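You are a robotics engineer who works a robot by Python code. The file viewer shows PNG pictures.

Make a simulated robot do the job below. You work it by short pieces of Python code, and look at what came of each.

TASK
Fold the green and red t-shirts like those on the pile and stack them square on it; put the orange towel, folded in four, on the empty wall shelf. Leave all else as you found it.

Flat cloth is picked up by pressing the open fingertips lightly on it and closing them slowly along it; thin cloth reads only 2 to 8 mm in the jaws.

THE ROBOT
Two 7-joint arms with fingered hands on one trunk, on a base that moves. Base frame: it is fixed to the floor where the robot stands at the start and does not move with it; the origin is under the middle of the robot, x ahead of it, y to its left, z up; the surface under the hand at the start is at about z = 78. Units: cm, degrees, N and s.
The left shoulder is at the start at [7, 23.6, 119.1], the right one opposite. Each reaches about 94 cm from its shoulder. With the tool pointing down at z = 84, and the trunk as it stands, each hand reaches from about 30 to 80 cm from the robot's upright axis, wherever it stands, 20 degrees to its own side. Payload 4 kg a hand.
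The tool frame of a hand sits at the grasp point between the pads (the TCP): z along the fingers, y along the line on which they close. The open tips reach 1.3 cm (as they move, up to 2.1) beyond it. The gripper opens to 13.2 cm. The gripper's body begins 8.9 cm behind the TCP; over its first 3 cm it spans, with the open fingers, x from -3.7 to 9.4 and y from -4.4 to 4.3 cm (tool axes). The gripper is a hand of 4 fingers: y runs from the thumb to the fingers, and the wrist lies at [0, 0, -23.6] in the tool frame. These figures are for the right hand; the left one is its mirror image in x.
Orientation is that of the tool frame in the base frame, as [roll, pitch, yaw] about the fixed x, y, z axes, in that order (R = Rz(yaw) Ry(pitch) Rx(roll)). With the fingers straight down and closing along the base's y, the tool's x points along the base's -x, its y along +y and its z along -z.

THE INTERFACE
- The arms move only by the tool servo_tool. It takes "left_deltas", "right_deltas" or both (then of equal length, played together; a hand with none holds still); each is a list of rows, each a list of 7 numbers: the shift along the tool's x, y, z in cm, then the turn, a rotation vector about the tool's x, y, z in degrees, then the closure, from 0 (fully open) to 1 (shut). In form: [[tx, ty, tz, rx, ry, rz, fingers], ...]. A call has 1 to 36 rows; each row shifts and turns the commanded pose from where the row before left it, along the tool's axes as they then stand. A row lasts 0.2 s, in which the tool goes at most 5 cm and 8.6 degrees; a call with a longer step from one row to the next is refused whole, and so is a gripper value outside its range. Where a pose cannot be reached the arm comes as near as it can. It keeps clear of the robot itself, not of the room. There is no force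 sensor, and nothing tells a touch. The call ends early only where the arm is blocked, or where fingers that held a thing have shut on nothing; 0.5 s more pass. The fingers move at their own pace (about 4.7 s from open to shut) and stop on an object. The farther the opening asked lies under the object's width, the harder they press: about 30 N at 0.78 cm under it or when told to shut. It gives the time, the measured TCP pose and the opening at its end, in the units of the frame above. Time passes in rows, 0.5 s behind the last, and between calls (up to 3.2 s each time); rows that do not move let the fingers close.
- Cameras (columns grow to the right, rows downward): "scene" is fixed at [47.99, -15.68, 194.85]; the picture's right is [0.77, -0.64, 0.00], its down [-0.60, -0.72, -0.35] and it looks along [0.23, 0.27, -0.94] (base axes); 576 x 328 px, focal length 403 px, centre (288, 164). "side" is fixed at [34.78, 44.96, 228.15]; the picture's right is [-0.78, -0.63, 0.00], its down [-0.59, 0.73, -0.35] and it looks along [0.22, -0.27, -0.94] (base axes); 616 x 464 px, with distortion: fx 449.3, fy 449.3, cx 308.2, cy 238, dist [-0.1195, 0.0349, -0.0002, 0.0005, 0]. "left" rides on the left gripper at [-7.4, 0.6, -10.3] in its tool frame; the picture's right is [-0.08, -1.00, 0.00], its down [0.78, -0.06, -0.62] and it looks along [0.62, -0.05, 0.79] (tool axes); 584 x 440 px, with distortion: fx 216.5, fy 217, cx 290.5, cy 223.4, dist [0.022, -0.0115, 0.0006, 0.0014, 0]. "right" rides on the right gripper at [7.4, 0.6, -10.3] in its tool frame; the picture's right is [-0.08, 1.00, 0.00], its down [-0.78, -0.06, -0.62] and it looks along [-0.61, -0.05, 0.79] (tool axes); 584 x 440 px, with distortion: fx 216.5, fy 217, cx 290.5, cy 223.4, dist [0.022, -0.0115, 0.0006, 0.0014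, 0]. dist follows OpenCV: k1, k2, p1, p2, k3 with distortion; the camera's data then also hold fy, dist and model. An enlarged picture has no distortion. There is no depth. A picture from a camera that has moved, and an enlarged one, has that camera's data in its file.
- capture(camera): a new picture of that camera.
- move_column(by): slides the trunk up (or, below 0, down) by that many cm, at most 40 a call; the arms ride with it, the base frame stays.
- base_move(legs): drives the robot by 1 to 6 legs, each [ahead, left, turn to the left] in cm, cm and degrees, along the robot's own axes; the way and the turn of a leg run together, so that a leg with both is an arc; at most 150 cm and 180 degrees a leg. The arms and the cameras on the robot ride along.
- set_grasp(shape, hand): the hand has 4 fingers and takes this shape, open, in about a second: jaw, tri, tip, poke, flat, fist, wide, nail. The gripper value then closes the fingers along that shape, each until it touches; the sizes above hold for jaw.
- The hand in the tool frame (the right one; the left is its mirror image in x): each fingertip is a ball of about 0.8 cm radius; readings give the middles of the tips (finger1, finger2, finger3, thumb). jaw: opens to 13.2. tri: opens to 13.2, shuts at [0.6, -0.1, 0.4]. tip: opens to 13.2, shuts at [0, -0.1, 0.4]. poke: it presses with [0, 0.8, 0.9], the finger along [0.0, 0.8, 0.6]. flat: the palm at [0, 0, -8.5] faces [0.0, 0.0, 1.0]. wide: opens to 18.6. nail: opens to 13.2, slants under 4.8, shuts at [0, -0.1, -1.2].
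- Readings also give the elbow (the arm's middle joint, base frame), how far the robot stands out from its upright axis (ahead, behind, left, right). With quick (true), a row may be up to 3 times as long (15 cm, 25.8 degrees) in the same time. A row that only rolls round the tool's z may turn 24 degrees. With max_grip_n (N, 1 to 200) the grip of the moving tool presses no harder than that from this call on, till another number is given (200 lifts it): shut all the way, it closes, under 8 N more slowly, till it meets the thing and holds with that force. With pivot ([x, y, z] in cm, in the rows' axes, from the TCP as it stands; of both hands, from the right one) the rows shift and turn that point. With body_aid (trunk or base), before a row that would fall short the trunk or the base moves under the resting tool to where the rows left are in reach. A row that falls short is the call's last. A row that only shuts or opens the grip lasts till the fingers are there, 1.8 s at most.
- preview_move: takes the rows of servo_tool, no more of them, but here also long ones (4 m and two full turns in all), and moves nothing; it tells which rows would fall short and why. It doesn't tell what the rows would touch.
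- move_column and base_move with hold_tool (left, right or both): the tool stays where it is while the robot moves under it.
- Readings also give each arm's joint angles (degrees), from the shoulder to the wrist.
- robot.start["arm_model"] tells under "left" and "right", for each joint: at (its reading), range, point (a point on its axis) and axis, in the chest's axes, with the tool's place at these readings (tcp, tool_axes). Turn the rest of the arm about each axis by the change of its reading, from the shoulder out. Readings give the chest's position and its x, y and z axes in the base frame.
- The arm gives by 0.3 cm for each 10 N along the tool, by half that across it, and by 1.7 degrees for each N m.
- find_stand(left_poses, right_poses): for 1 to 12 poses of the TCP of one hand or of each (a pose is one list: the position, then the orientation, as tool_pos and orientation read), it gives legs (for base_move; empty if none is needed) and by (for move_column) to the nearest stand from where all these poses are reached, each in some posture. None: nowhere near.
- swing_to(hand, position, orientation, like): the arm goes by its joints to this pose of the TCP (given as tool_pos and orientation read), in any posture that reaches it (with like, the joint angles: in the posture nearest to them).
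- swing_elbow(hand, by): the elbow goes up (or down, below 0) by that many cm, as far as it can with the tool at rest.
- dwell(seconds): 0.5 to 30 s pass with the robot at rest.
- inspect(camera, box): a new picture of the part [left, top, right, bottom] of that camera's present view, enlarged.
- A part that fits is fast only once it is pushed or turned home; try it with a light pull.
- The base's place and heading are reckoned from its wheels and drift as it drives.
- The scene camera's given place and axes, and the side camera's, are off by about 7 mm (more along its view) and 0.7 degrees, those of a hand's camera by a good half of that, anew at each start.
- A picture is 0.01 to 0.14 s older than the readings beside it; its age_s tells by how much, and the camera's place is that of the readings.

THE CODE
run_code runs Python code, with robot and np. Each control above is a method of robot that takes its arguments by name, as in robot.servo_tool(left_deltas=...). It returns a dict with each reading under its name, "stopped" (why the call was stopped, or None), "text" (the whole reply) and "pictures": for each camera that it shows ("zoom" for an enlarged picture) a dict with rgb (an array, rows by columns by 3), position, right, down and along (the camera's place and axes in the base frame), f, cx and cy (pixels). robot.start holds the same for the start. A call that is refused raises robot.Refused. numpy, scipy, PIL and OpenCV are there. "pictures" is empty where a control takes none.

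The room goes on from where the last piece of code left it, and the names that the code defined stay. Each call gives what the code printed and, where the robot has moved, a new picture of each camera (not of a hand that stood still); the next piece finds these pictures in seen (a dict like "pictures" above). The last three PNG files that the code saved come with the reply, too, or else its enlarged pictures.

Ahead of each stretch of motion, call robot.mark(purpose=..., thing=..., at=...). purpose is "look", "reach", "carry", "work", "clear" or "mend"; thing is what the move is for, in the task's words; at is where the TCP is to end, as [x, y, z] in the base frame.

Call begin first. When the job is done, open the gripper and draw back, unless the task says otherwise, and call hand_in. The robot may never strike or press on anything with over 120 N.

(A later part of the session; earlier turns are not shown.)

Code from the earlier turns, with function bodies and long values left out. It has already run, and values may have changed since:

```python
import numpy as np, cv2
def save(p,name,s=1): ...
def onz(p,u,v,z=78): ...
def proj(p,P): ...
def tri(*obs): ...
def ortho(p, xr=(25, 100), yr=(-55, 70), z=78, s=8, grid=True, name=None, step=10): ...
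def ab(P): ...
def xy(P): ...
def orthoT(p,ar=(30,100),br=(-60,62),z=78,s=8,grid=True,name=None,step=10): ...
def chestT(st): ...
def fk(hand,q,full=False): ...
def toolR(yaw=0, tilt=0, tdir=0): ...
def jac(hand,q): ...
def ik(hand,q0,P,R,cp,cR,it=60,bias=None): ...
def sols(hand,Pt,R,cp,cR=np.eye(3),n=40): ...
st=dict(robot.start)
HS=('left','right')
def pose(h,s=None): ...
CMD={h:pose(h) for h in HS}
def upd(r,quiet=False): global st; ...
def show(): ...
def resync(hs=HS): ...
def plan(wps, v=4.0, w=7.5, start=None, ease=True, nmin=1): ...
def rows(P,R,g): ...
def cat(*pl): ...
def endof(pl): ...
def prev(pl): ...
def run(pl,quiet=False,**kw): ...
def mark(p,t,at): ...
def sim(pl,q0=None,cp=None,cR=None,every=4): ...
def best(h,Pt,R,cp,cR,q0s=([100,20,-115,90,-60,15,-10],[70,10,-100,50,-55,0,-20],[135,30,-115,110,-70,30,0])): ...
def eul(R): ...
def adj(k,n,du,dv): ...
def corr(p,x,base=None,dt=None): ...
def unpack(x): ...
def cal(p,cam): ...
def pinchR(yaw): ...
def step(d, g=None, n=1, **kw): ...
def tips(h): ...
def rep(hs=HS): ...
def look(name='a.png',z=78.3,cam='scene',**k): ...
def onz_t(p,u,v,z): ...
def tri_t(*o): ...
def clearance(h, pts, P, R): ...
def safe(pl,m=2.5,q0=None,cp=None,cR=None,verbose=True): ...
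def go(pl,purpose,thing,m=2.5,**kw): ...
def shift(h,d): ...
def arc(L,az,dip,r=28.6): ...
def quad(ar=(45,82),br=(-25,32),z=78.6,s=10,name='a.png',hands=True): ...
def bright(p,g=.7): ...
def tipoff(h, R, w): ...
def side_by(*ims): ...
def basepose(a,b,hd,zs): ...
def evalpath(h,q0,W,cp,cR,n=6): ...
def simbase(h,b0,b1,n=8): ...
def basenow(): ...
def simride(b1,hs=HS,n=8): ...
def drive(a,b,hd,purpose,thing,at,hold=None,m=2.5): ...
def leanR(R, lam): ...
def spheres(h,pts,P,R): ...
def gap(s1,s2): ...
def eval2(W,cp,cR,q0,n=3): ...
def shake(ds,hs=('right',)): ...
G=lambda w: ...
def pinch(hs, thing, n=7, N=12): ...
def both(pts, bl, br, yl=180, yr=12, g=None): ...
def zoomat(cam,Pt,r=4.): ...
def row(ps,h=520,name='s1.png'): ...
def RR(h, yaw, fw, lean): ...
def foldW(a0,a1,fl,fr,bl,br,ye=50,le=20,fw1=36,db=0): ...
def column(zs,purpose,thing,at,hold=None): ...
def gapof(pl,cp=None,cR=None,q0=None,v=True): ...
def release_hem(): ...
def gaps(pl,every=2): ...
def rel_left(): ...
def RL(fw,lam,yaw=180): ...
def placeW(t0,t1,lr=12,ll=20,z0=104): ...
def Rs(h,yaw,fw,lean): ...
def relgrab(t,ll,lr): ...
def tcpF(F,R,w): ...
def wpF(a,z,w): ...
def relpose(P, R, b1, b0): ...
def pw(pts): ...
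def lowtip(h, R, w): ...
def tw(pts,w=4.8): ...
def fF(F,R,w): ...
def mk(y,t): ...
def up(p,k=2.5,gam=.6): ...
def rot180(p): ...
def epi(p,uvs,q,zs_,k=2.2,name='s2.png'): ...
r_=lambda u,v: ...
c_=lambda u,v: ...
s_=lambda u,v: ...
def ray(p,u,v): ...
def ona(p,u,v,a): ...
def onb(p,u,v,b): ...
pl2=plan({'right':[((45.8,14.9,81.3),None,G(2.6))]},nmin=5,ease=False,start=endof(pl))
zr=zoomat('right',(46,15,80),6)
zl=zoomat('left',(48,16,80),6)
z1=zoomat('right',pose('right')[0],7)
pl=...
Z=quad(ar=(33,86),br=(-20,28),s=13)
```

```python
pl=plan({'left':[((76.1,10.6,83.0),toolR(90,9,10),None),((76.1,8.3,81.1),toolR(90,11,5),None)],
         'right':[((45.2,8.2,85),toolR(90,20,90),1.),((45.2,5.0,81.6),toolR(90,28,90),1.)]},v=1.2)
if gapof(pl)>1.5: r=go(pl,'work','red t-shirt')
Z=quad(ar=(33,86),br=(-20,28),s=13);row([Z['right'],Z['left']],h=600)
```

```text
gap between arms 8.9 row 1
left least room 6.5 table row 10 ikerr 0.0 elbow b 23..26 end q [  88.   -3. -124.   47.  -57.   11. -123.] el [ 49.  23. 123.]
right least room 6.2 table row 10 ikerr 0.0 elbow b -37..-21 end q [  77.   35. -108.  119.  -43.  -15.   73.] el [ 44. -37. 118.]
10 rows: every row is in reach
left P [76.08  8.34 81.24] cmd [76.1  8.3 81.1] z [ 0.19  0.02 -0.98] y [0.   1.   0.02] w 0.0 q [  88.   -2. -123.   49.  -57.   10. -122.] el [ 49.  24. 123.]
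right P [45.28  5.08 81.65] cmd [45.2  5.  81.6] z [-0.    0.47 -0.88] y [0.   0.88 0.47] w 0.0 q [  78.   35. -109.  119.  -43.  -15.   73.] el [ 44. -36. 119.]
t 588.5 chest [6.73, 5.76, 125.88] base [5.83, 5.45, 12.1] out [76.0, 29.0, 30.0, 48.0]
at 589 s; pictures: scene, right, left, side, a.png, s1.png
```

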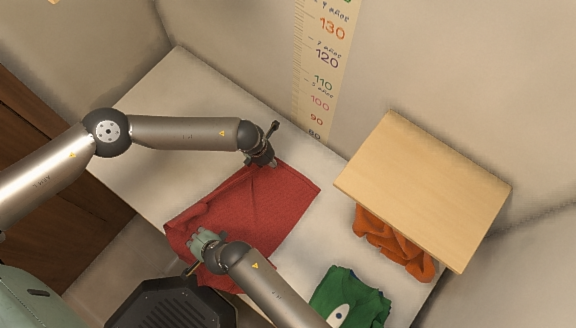

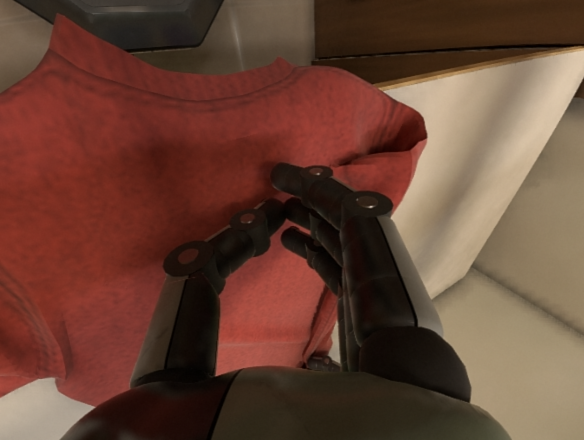

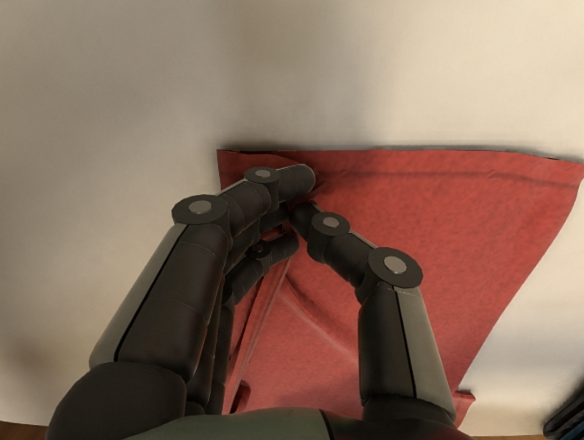

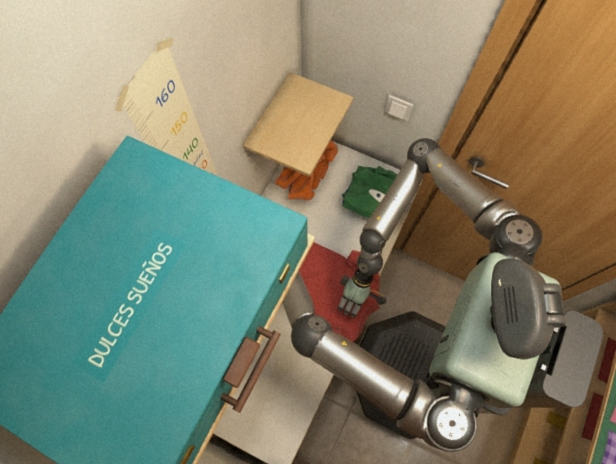

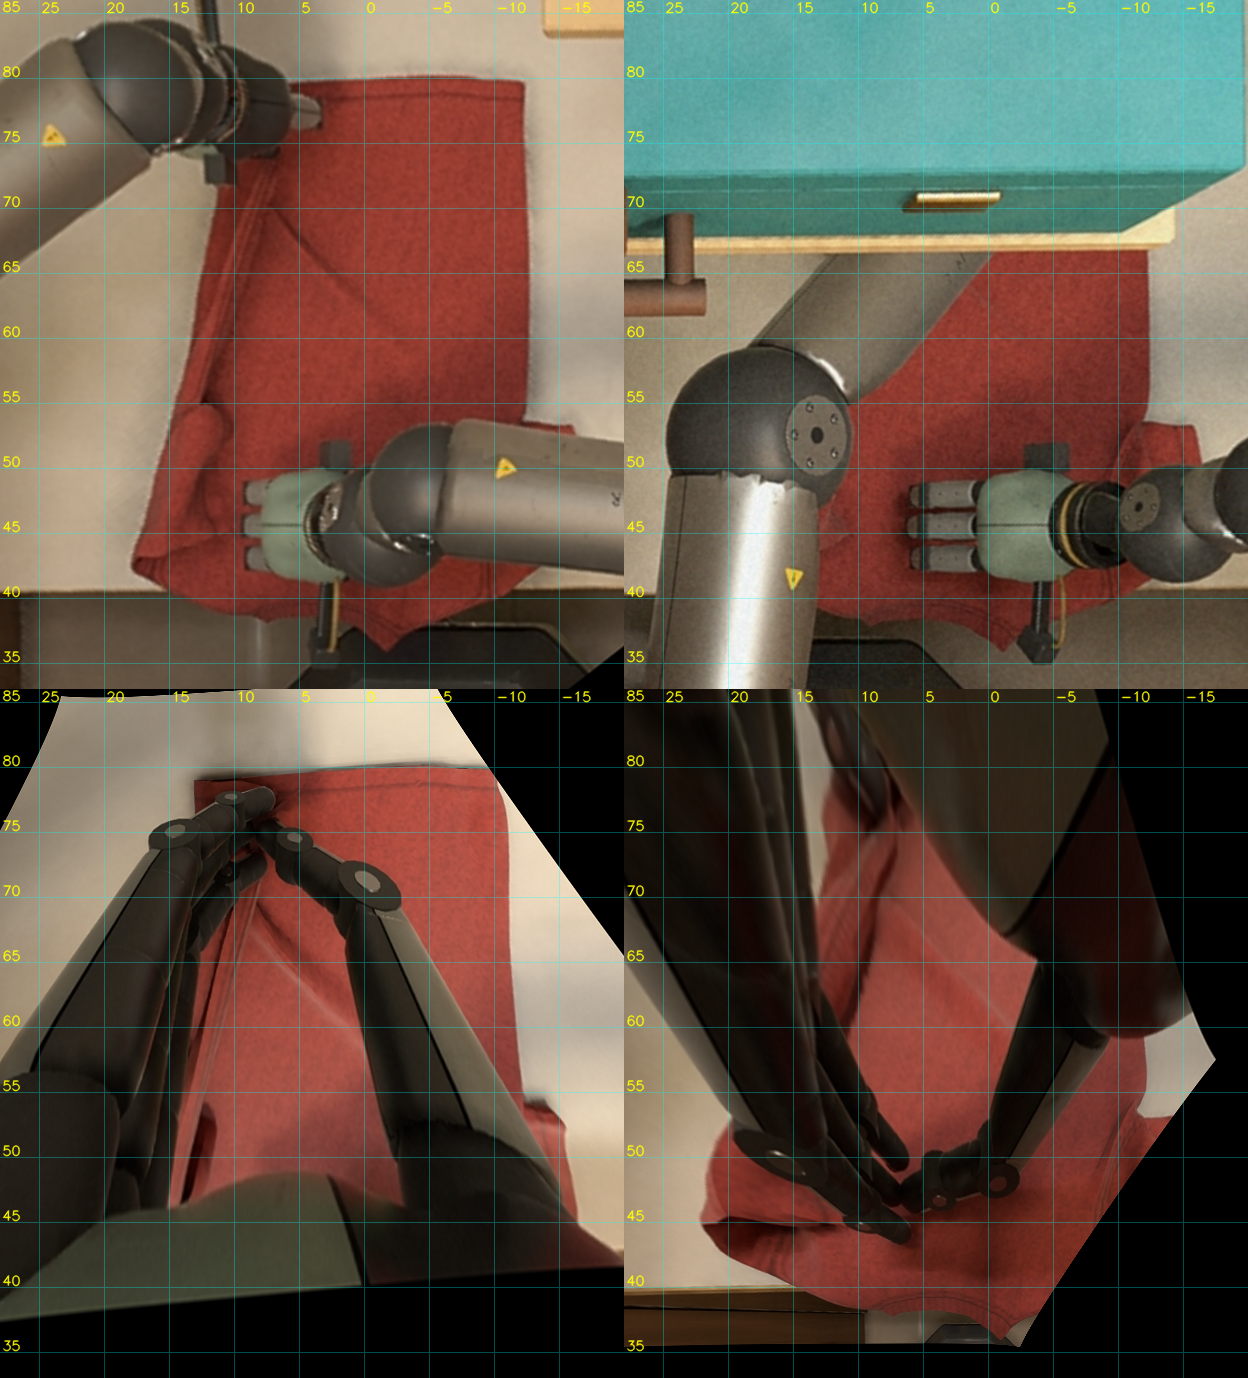

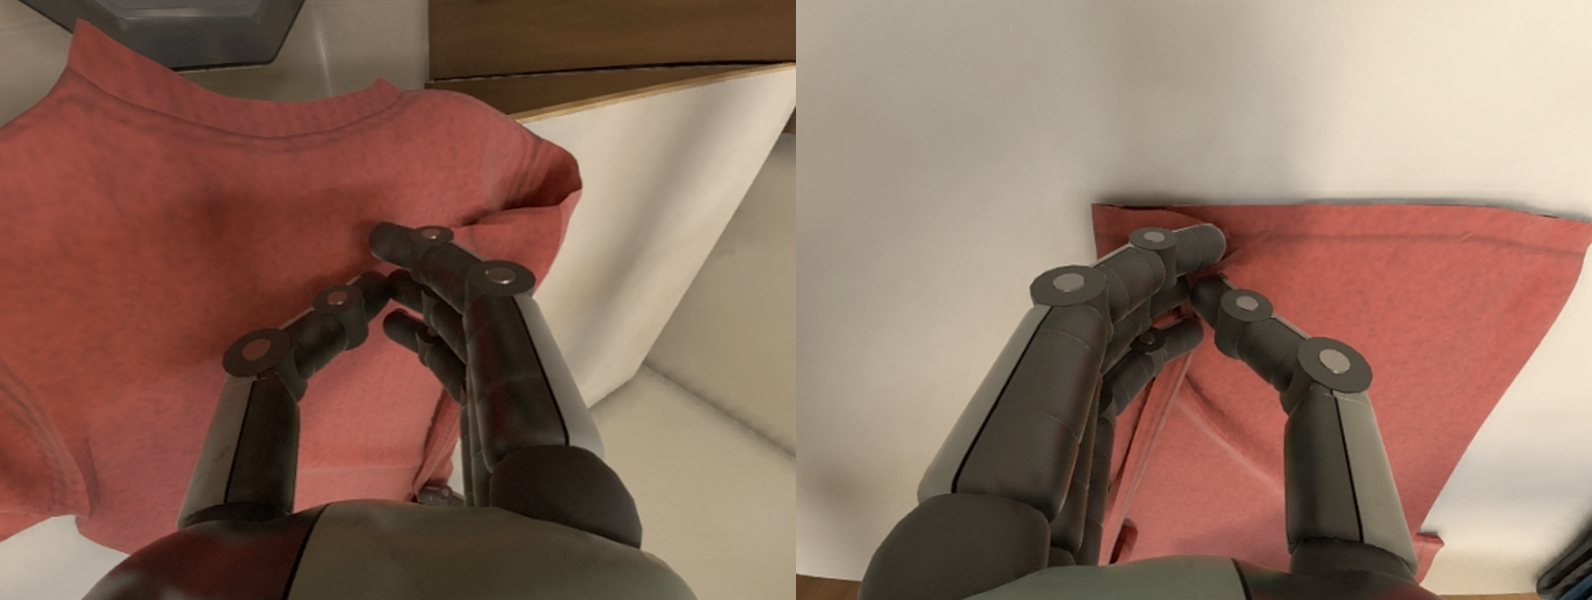

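```python
a1,a2=zoomat('scene',(48,14,79.5),7),zoomat('left',(49,14.5,79.5),7)
a3=zoomat('right',(45,15,79.5),7)
save(up(a1,2.4),'s1.png');row([a2,a3],h=640,name='s2.png')
o=orthoT(a1,(38,60),(4,22),z=79.8,s=40,step=2);save(np.clip(255*(o/255.)**.65,0,255).astype(np.uint8),'a.png')
```

```text
at 592 s; pictures: s1.png, s2.png, a.png
```

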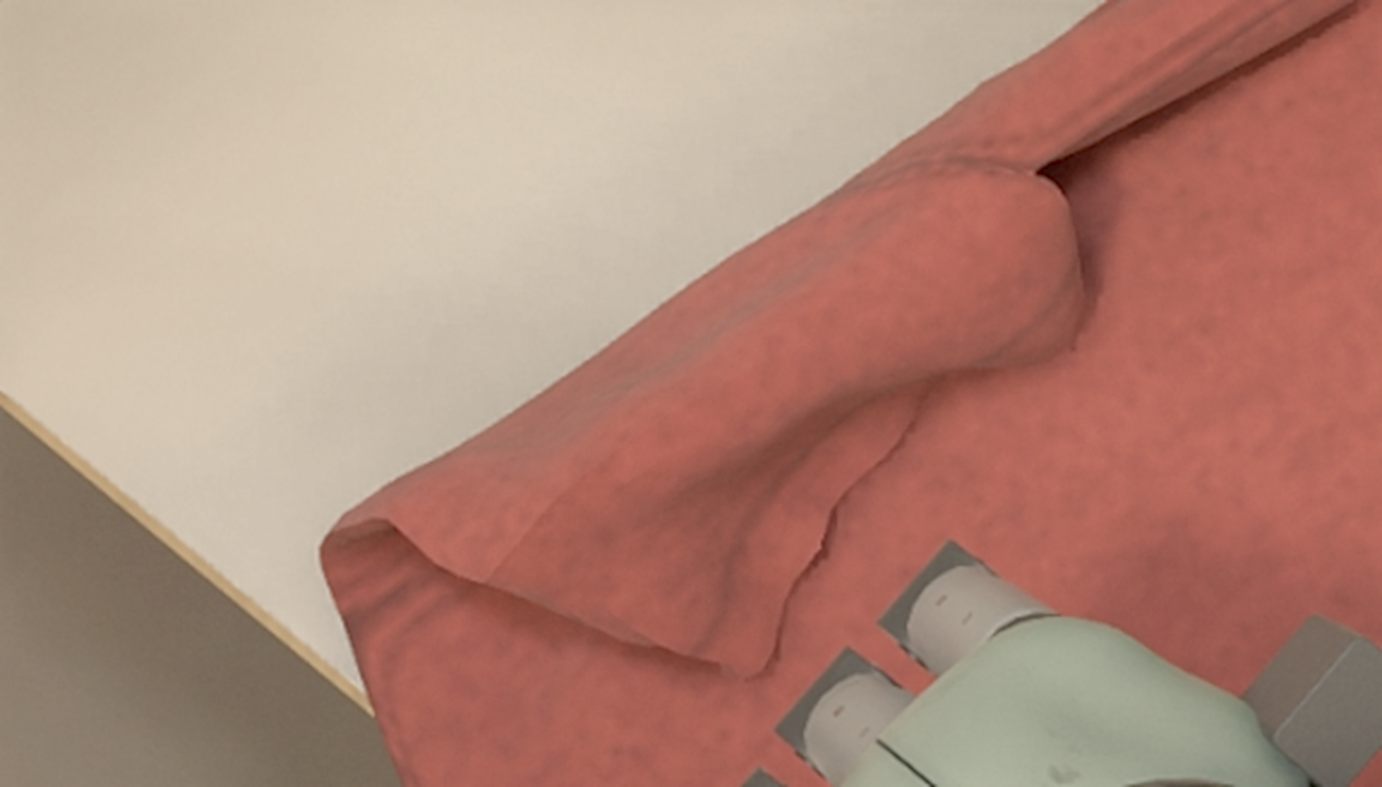

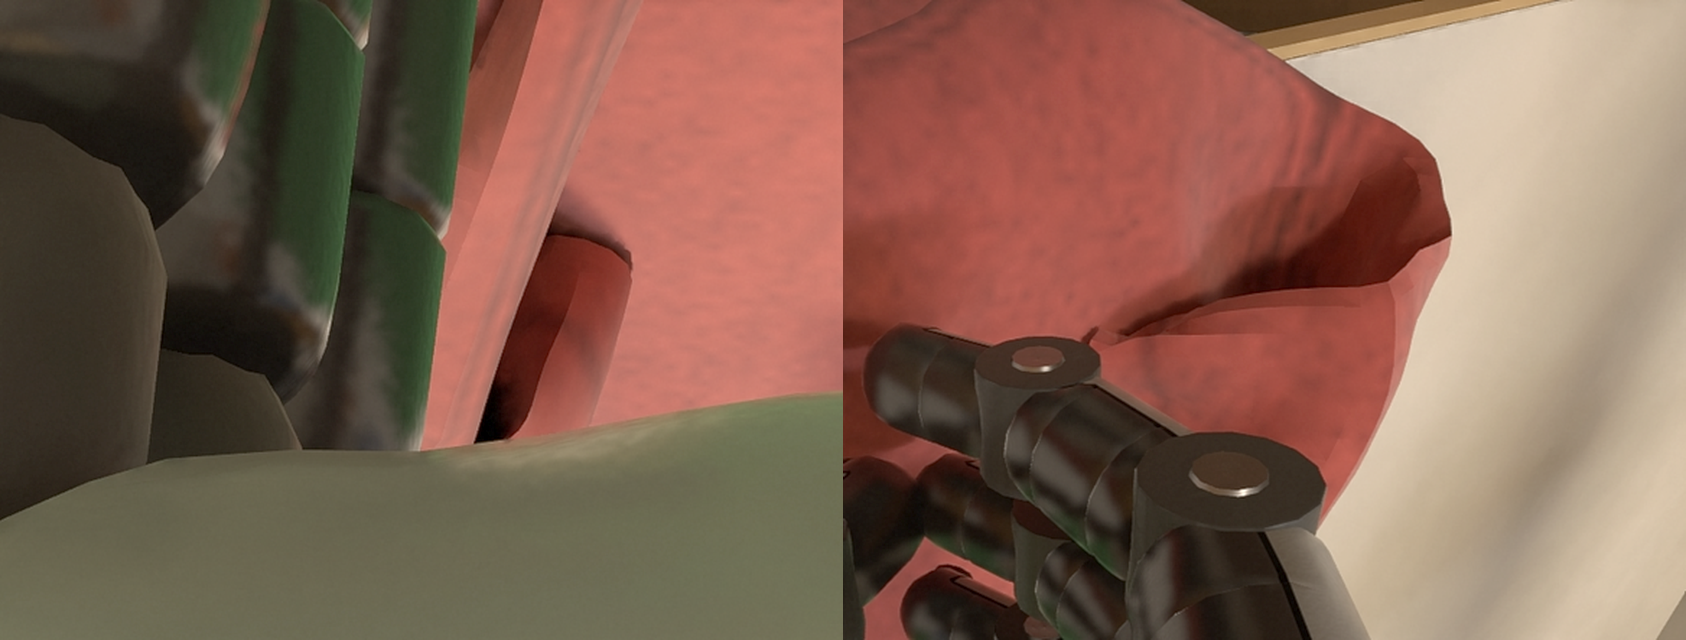

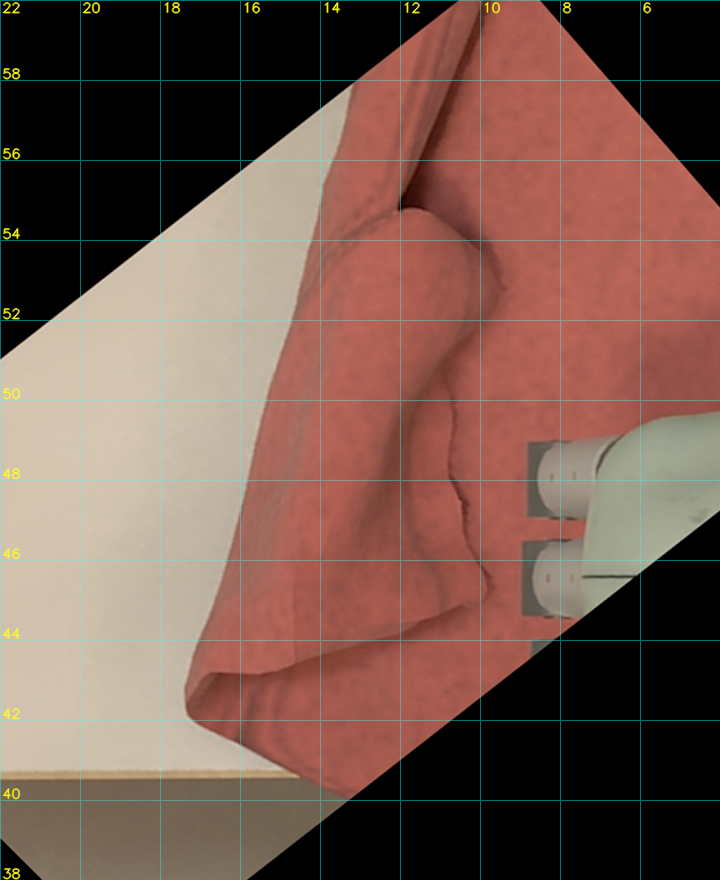

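```python
k3=640/a3['rgb'].shape[0]
for n,(u,v),(u2,v2) in (('top',(385,520),(607,237)),('crease',(487,582),(547,285)),('corner',(745,676),(255,330)),('stitch',(690,650),(308,325)),('outer',(322,550),(590,160))):
    print(n,tri_t((a1,u/2.4,v/2.4),(a3,u2/k3,v2/k3)))
cp,cR=chestT(st);q0=st['right_joint angles']
for yw,tl,td in ((0,50,0),(15,50,15),(25,50,25),(25,45,30),(15,55,15)):
    Rx=toolR(yw,tl,td)
    W=[CMD['right'],((42,11,85),toolR((yw+90)/2,tl*.8,(td+90)/2)),((41,13.5,81.6),Rx),((45,14.3,81.2),Rx),((45.5,10,86),Rx),((46,3.4,81),Rx)]
    w,em,jm,q,el,e0,e1=evalpath('right',q0,W,cp,cR);print(yw,tl,td,'room %.1f %s'%w,'err %.1f jm %.0f'%(em,jm),q.round(0),el.round(0))
    print('   ',robot.preview_move(right_deltas=rows(np.array([w_[0] for w_ in W],float),np.array([w_[1] for w_ in W]),np.full(len(W),.7)).tolist())['text'][:200].replace('\n',' | '))
```

```text
top (array([42.98, 15.91, 82.28]), [0.21, 0.21])
crease (array([43.23, 13.66, 82.85]), [0.27, 0.27])
corner (array([44.7 , 10.65, 78.67]), [0.46, 0.46])
stitch (array([44.47, 11.37, 79.51]), [0.38, 0.38])
outer (array([41.99, 16.81, 81.  ]), [0.14, 0.14])
0 50 0 room 3.7 table err 0.0 jm 0 [  37.   21.  -91.  120.  -57. -106.  147.] [ 35. -29.  99.]
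    every row is in reach | right fingertips at the last pose, as now bent (base frame): [[44.4, 15.3, 80.9], [45.3, 13.1, 81.2], [45.4, 10.8, 80.9], [44.3, 12.9, 80.2]]
15 50 15 room 3.7 table err 0.0 jm 13 [  74.   15. -134.  126.  -11.  -90.  134.] [ 47. -26. 114.]
    every row is in reach | right fingertips at the last pose, as now bent (base frame): [[43.8, 15.2, 80.9], [45.2, 13.4, 81.2], [45.9, 11.1, 80.9], [44.3, 12.9, 80.2]]
25 50 25 room 3.6 table err 0.0 jm 0 [  88.    2. -147.  128.  -20.  -82.  157.] [ 49. -19. 122.]
    every row is in reach | right fingertips at the last pose, as now bent (base frame): [[43.4, 15.1, 80.9], [45.1, 13.5, 81.2], [46.2, 11.4, 81.0], [44.3, 12.8, 80.3]]
25 45 30 room 4.2 table err 0.0 jm 0 [  81.   19. -147.  129.   26.  -71.  101.] [ 47. -29. 118.]
    every row is in reach | right fingertips at the last pose, as now bent (base frame): [[43.4, 15.0, 81.0], [45.1, 13.5, 81.1], [46.3, 11.5, 80.8], [44.2, 12.8, 80.3]]
15 55 15 room 3.1 table err 0.0 jm 0 [  80.    4. -147.  125.    3.  -95.  137.] [ 48. -20. 117.]
    every row is in reach | right fingertips at the last pose, as now bent (base frame): [[43.8, 15.2, 80.9], [45.2, 13.3, 81.3], [45.9, 11.1, 81.0], [44.3, 12.9, 80.2]]
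at 595 s; pictures: scene, side
```

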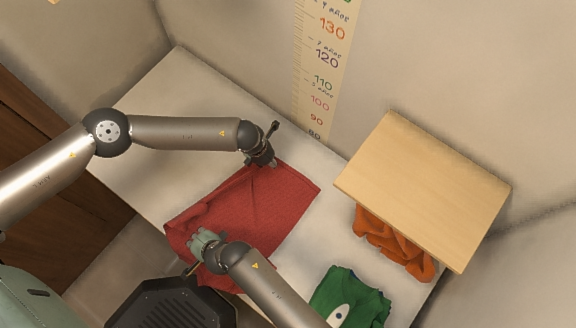

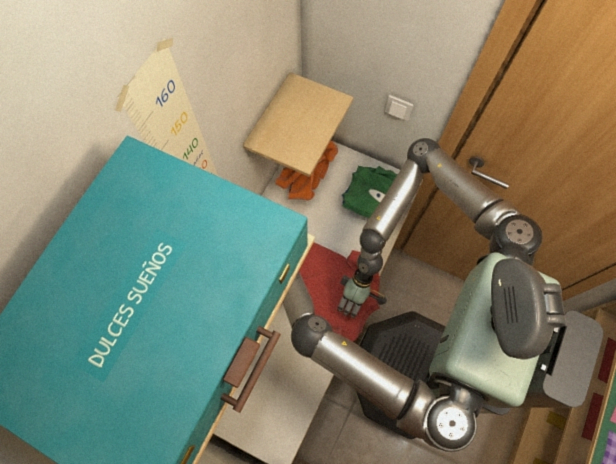

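```python
pl=plan({'right':[((45.4,7,85.5),toolR(90,20,90),G(3)),((45.8,13.5,86.3),toolR(90,8,90),G(4.6)),((45.8,14.2,84.5),toolR(90,4,90),G(4.6)),((45.8,14.2,81.6),toolR(90,4,90),G(4.6))]},v=2.2)
r=go(pl,'mend','red t-shirt',quiet=True)
if r is not None:
    z0=zoomat('right',pose('right')[0],7)
    pinch({'right':[0,-.3,0]},'red t-shirt',n=9,N=14)
    z1=zoomat('right',pose('right')[0],7)
    pl=plan({'right':[((45.8,11,83.2),toolR(90,14,90),1.),((45.8,8,82.6),toolR(90,24,90),1.),((45.8,6.3,81.3),toolR(90,30,90),1.)]},v=1.1)
    r=go(pl,'work','red t-shirt')
    Z=quad(ar=(33,86),br=(-20,28),s=13,hands=False);row([z0,z1,robot.capture(camera='right')['pictures']['right']],h=480)
```

```text
right least room 7.1 table row 9 ikerr 0.0 elbow b -36..-14 end q [  85.   -3. -109.   96.  -68.   -7.   99.] el [ 49. -14. 122.]
9 rows: every row is in reach
right [45.95 14.02 81.64] cmd [45.8 13.9 81.6] ori [175.8, -0.1, -168.2] w 0.3 tipz [0.26 0.56 0.13 0.09] chest 125.8
right least room 5.7 table row 9 ikerr 0.0 elbow b -36..-16 end q [  77.   34. -110.  117.  -40.  -14.   72.] el [ 44. -36. 118.]
9 rows: every row is in reach
left P [76.1   8.39 81.22] cmd [76.1  8.3 81.1] z [ 0.19  0.02 -0.98] y [0.   1.   0.02] w 0.0 q [  88.   -2. -123.   49.  -57.   10. -122.] el [ 49.  24. 123.]
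right P [45.86  6.58 81.36] cmd [45.8  6.3 81.3] z [-0.    0.5  -0.87] y [-0.    0.87  0.5 ] w 0.0 q [  78.   33. -110.  117.  -40.  -14.   72.] el [ 44. -36. 118.]
t 606.2 chest [6.72, 5.77, 125.79] base [5.83, 5.45, 12.1] out [76.0, 29.0, 30.0, 48.0]
at 606 s; pictures: scene, right, side, a.png, s1.png
```

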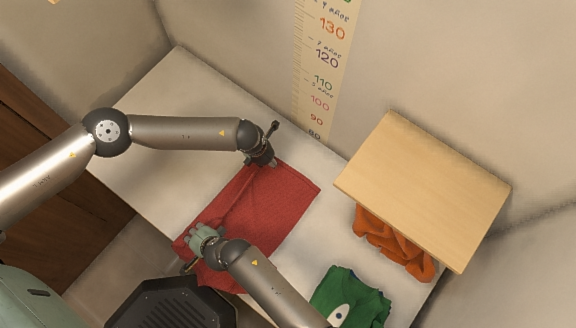

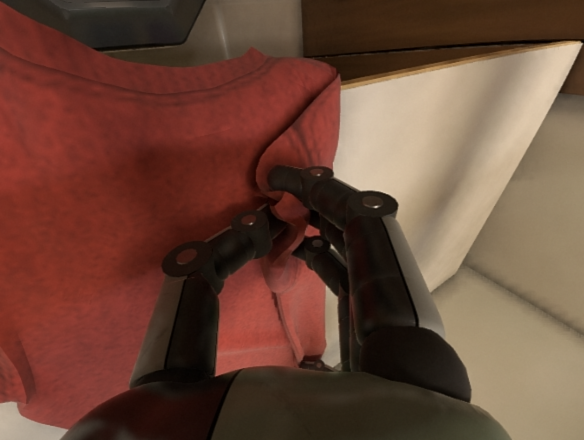

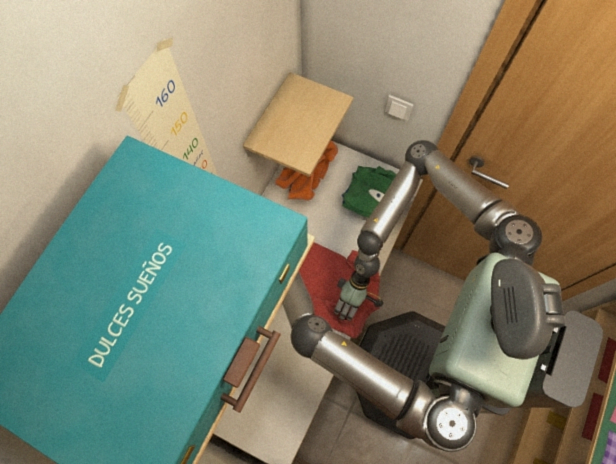

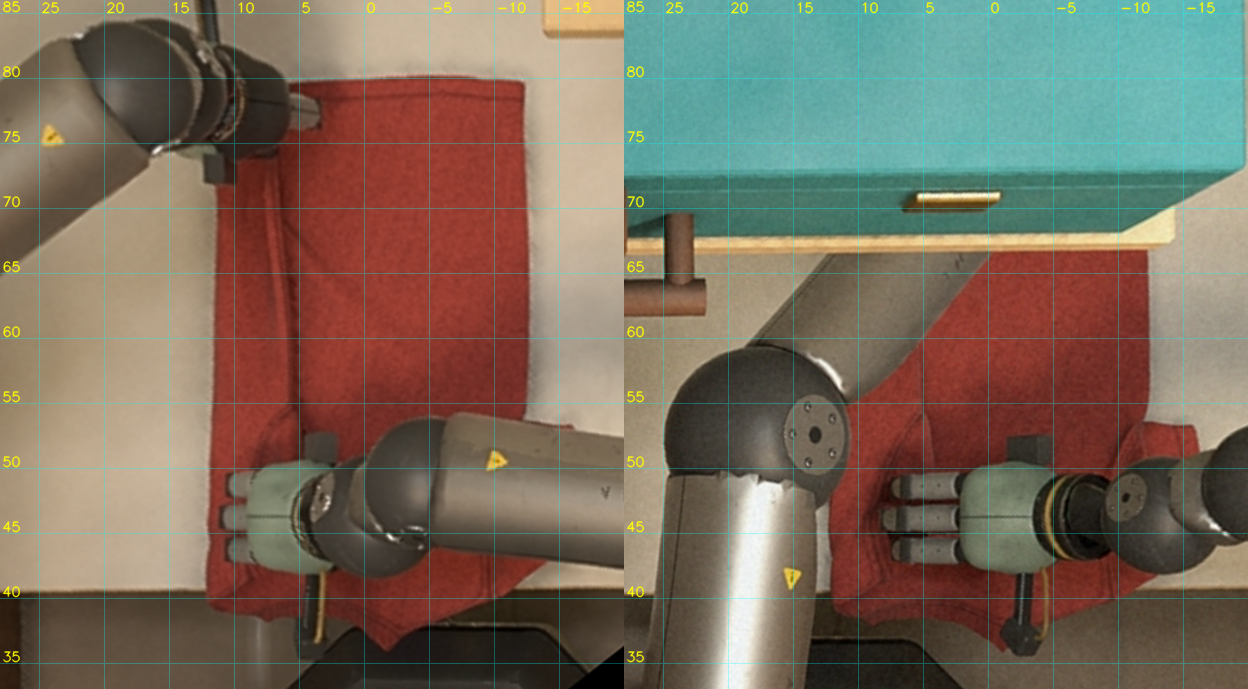

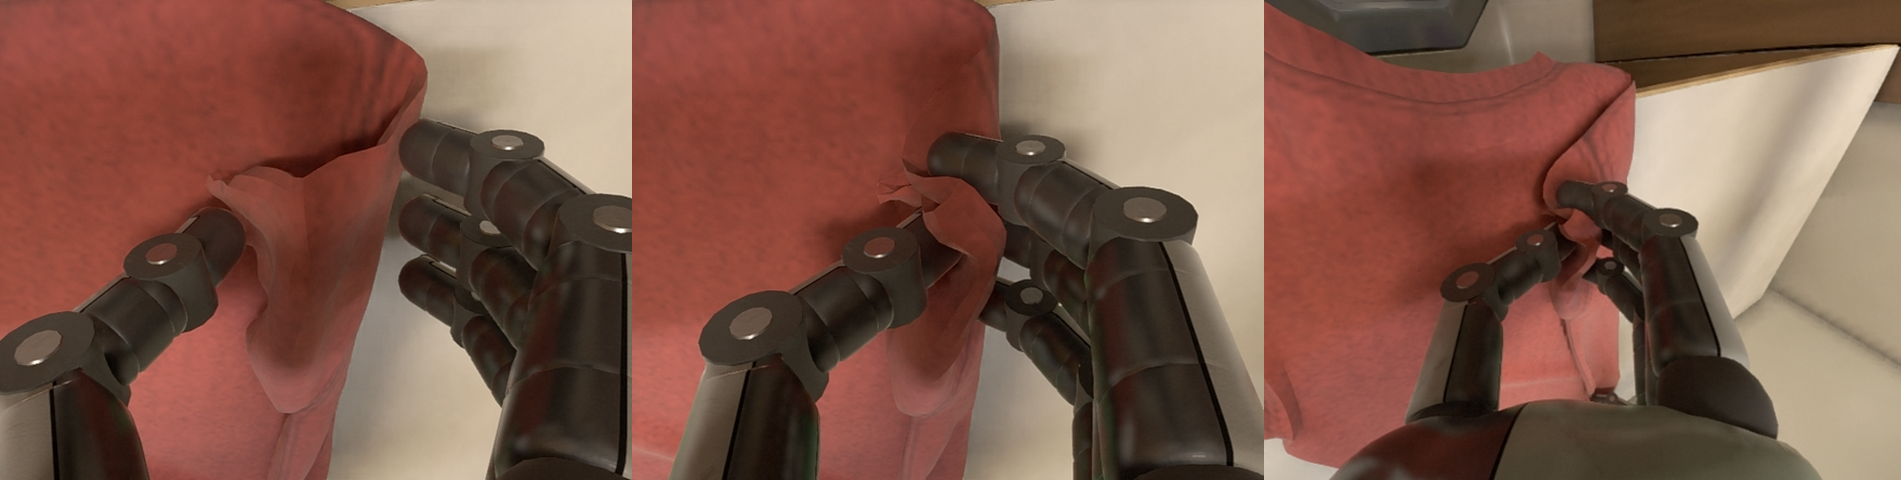

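```python
pl=plan({'left':[((76.1,7.6,80.6),None,G(2.4))],'right':[((45.8,5.2,81.0),toolR(90,24,90),G(2.6))]},nmin=6,ease=False)
pl2=plan({'left':[((76.1,7.2,83.5),None,G(2.6))],'right':[((45.8,4.2,84.5),toolR(90,20,90),G(2.8))]},v=1.3,start=endof(pl))
r=go(cat(pl,pl2),'clear','red t-shirt',quiet=True)
Z=quad(ar=(33,86),br=(-20,28),s=13,hands=False);row([robot.capture(camera=h)['pictures'][h] for h in HS],h=600)
```

```text
left least room 6.0 table row 6 ikerr 0.0 elbow b 22..23 end q [  90.   -4. -123.   48.  -59.   11. -122.] el [ 49.  23. 124.]
right least room 5.7 table row 1 ikerr 0.0 elbow b -36..-34 end q [  85.   29. -109.  120.  -53.  -13.   85.] el [ 46. -34. 122.]
10 rows: every row is in reach
at 609 s; pictures: scene, right, left, side, a.png, s1.png
```

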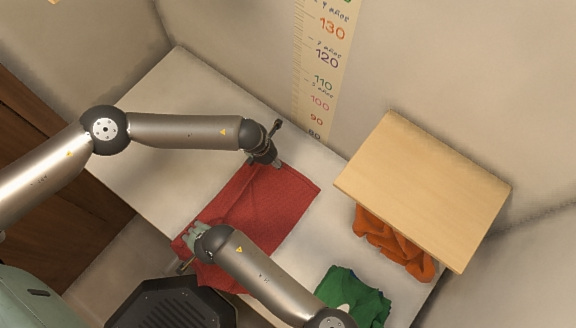

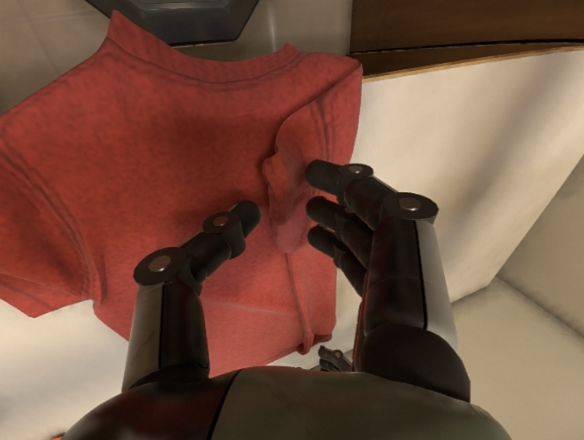

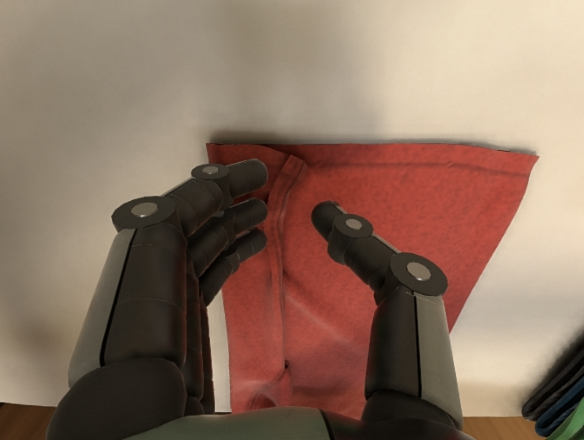

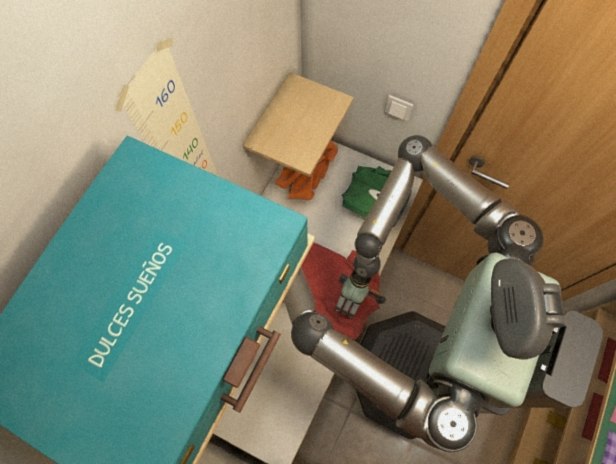

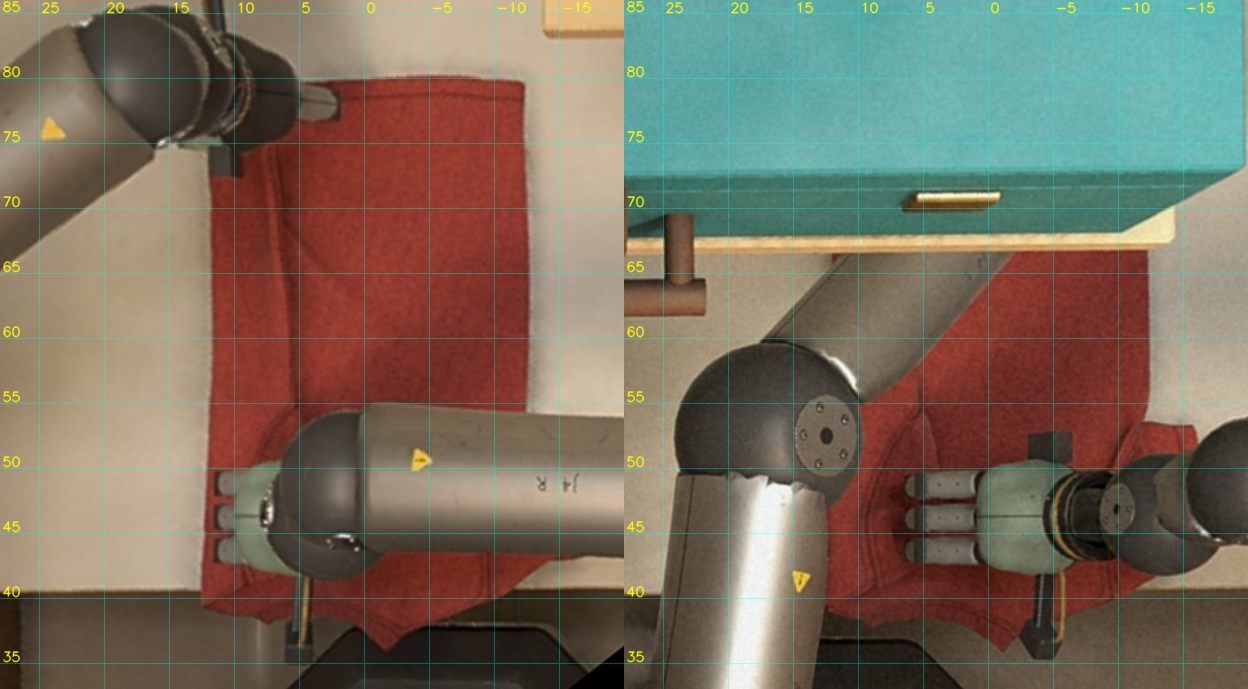

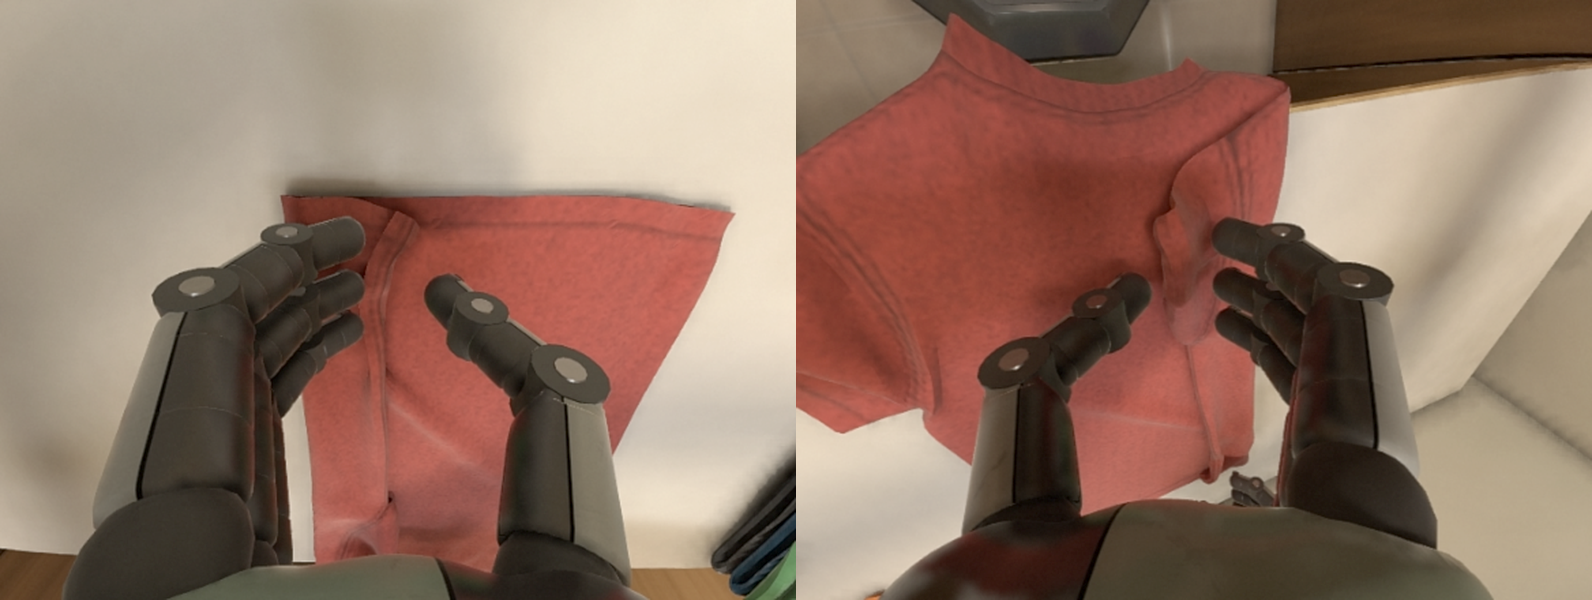

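```python
pa=plan({'left':[((76.1,7.0,81.1),None,None),((76.1,4.2,80.9),None,None)],'right':[((46,4.6,81.3),toolR(90,6,90),None),((46,0.6,81.1),toolR(90,6,90),None)]},v=1.3)
pb=plan({'left':[((75,6,85),toolR(100,14,0),None),((70,11,89),toolR(135,15),None),((59,11,90),toolR(185,15),None),((50,-4,88),toolR(235,8),None),((47,-15.5,84.5),pinchR(270),G(3))],
          'right':[((46.5,-2,85),toolR(100,8,70),None),((50,-7,90),toolR(135,12,45),None),((61,-9,89),toolR(185,20),None),((72,-10,87),toolR(235,15),None),((75,-11.5,84),toolR(270,8),G(3))]},v=4,w=8,start=endof(pa))
p=cat(pa,pb)
if gapof(p)>1.5:
    r=go(p,'reach','red t-shirt')
Z=quad(ar=(33,86),br=(-24,22),s=13)
```

```text
gap between arms 2.8 row 32
left least room 6.3 table row 7 ikerr 0.0 elbow b 13..39 end q [ 79. -19. -96.  71. -82.  -9.  90.] el [ 46.  13. 119.]
right least room 2.0 wallshelf row 32 ikerr 0.0 elbow b -38..-23 end q [ 102.   10. -142.   68.  -42.   20. -114.] el [ 49. -23. 130.]
32 rows: every row is in reach
NOT RUN
at 609 s; pictures: scene, side, a.png
```

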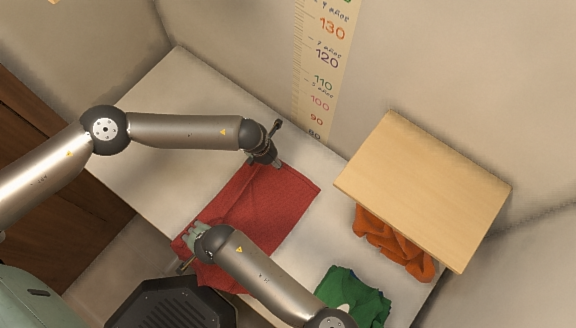

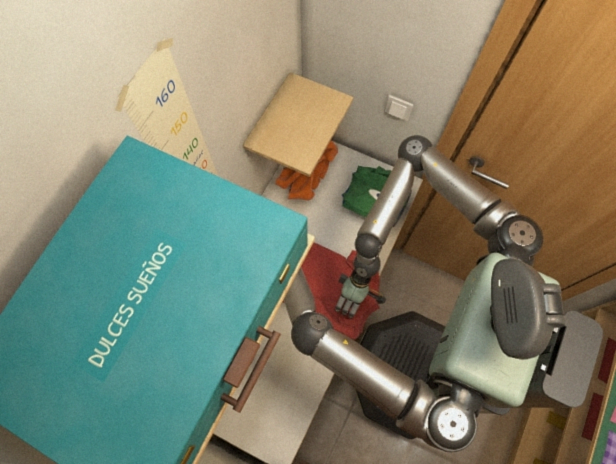

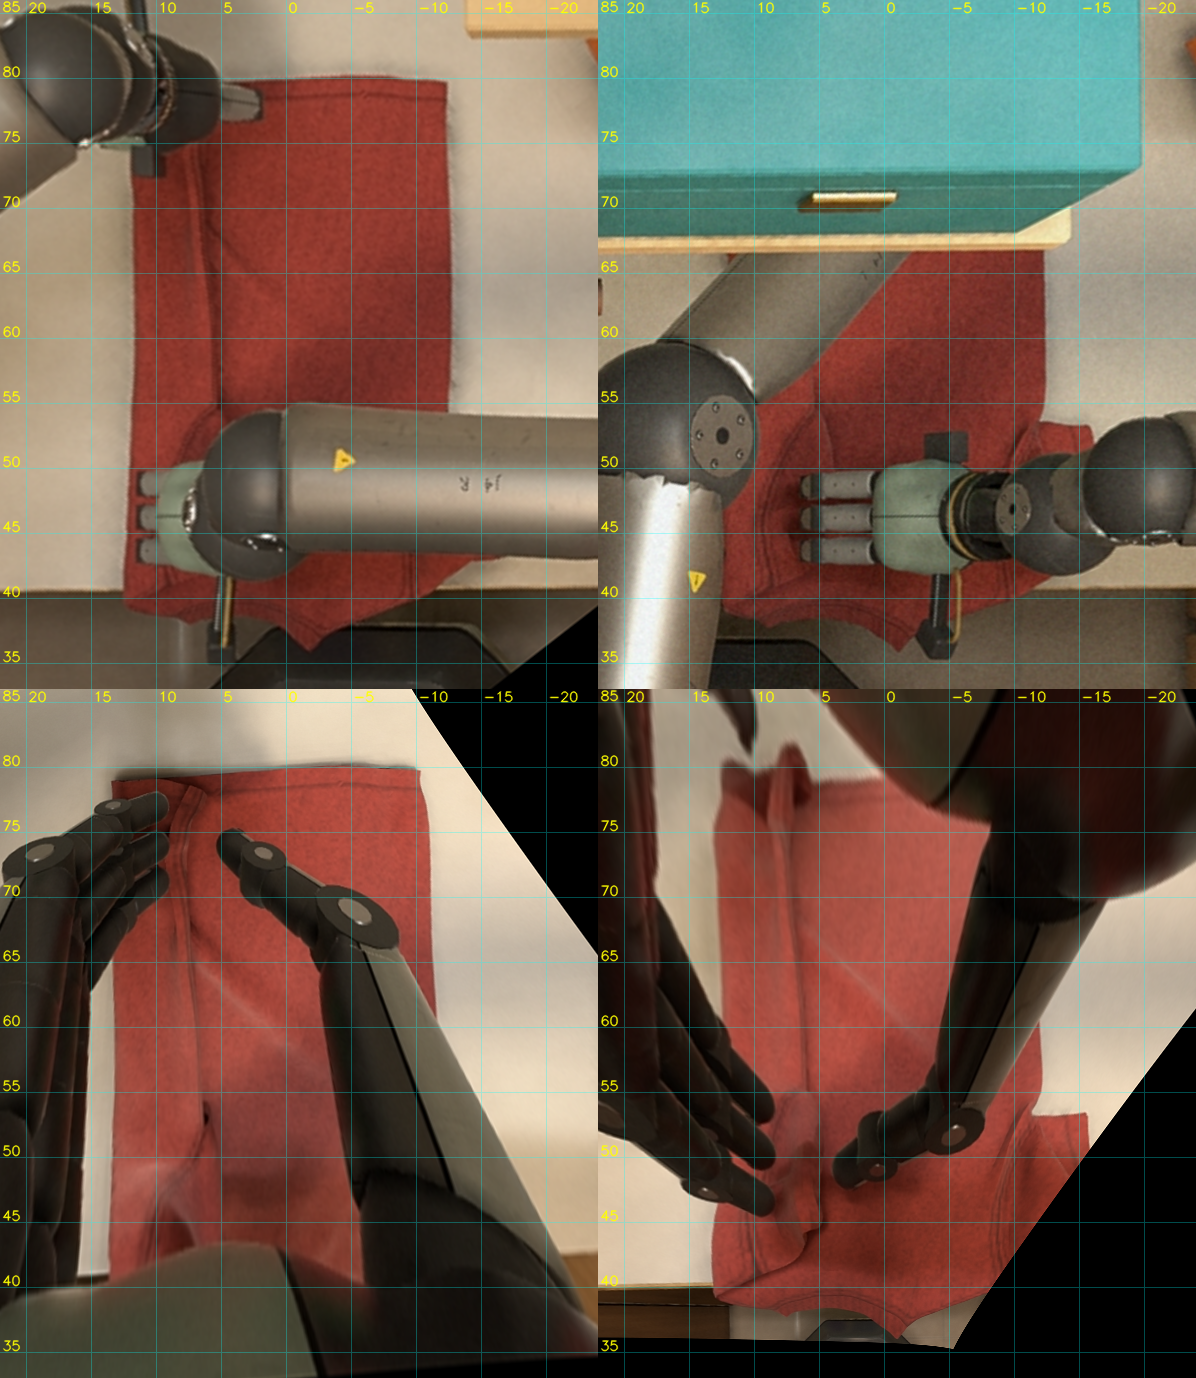

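```python
pb=plan({'left':[((75,6,85),toolR(100,14,0),None),((70,11,89),toolR(135,15),None),((59,11,90),toolR(185,15),None),((49,-4,88),toolR(235,8),None),((46.8,-15.5,83.5),toolR(270,5,290),G(3))],
          'right':[((46.5,-2,85),toolR(100,8,70),None),((50,-7,90),toolR(135,12,45),None),((61,-9,89),toolR(185,20),None),((71,-9.5,86),toolR(235,15,-10),None),((75.6,-11,82.6),toolR(270,8,-35),G(3))]},v=4,w=8,start=endof(pa))
pc=plan({'left':[((47,-15.8,79.4),pinchR(270),None),((47,-14.6,79.4),None,1.),((47.5,-13,85),toolR(270,6,270),1.),((48.2,-7,89.5),toolR(270,12,270),1.),((49,1,87),toolR(270,22,270),1.),((49.5,6,82),toolR(270,30,270),1.)],
         'right':[((76,-11.7,79.4),toolR(270,4,-40),None),((76,-10.5,79.4),None,1.),((76,-9.7,81.5),toolR(270,6,-20),1.),((76,-6.5,83.3),toolR(270,8,-20),1.),((76,-3,82.8),toolR(270,10,-10),1.),((76,-.8,81),toolR(270,11,-5),1.)]},v=1.5,start=endof(pb))
p=cat(pa,pb);gapof(p);safe(p);p2=cat(pa,pb,pc);gapof(p2);safe(p2);prev(p2)
```

```text
gap between arms 2.9 row 32
left least room 6.3 table row 7 ikerr 0.0 elbow b 15..39 end q [ 77. -16. -97.  76. -79. -13.  91.] el [ 46.  15. 118.]
right least room 4.5 wallshelf row 32 ikerr 0.0 elbow b -38..-20 end q [  98.    3. -144.   60.  -46.   24. -115.] el [ 49. -20. 128.]
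gap between arms 1.3 row 40
left least room 2.1 knob1 row 56 ikerr 0.0 elbow b 13..48 end q [ 63.  40. -88. 112. -55. -12.  60.] el [ 40.  48. 113.]
right least room 3.3 wallshelf row 35 ikerr 0.0 elbow b -38..-14 end q [  94.   -5. -140.   55.  -44.   20. -109.] el [ 49. -14. 126.]
56 rows: every row is in reach
at 609 s; pictures: scene, side
```

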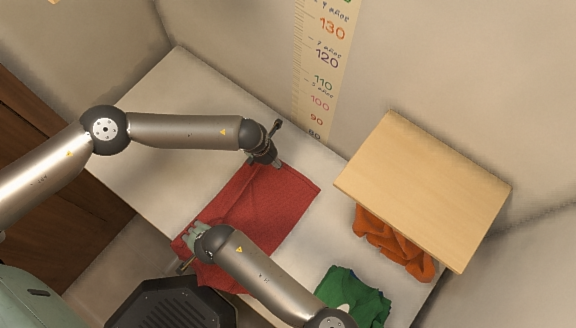

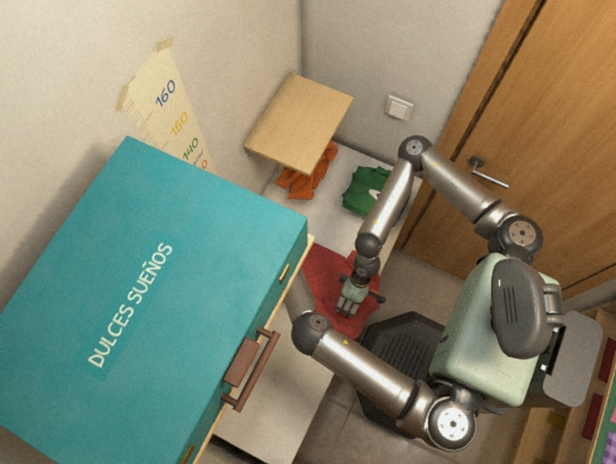

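```python
r=go(p,'reach','red t-shirt')
Z=quad(ar=(33,86),br=(-24,22),s=13)
```

```text
left least room 6.3 table row 7 ikerr 0.0 elbow b 15..39 end q [ 77. -16. -97.  76. -79. -13.  91.] el [ 46.  15. 118.]
right least room 4.5 wallshelf row 32 ikerr 0.0 elbow b -38..-20 end q [  98.    3. -144.   60.  -46.   24. -115.] el [ 49. -20. 128.]
32 rows: every row is in reach
left P [ 46.72 -15.48  83.54] cmd [ 46.8 -15.5  83.5] z [ 0.03 -0.08 -1.  ] y [ 0.   -1.    0.08] w 2.92 q [  86.  -18. -106.   78.  -70.   -3.   97.] el [ 46.  14. 123.]
right P [ 75.73 -10.97  82.61] cmd [ 75.6 -11.   82.6] z [ 0.11 -0.08 -0.99] y [-0.01 -1.    0.08] w 2.88 q [  93.    8. -128.   56.  -58.   15. -126.] el [ 49. -21. 126.]
t 616.9 chest [6.76, 5.68, 125.77] base [5.83, 5.45, 12.1] out [77.0, 29.0, 31.0, 34.0]
at 617 s; pictures: scene, right, left, side, a.png
```

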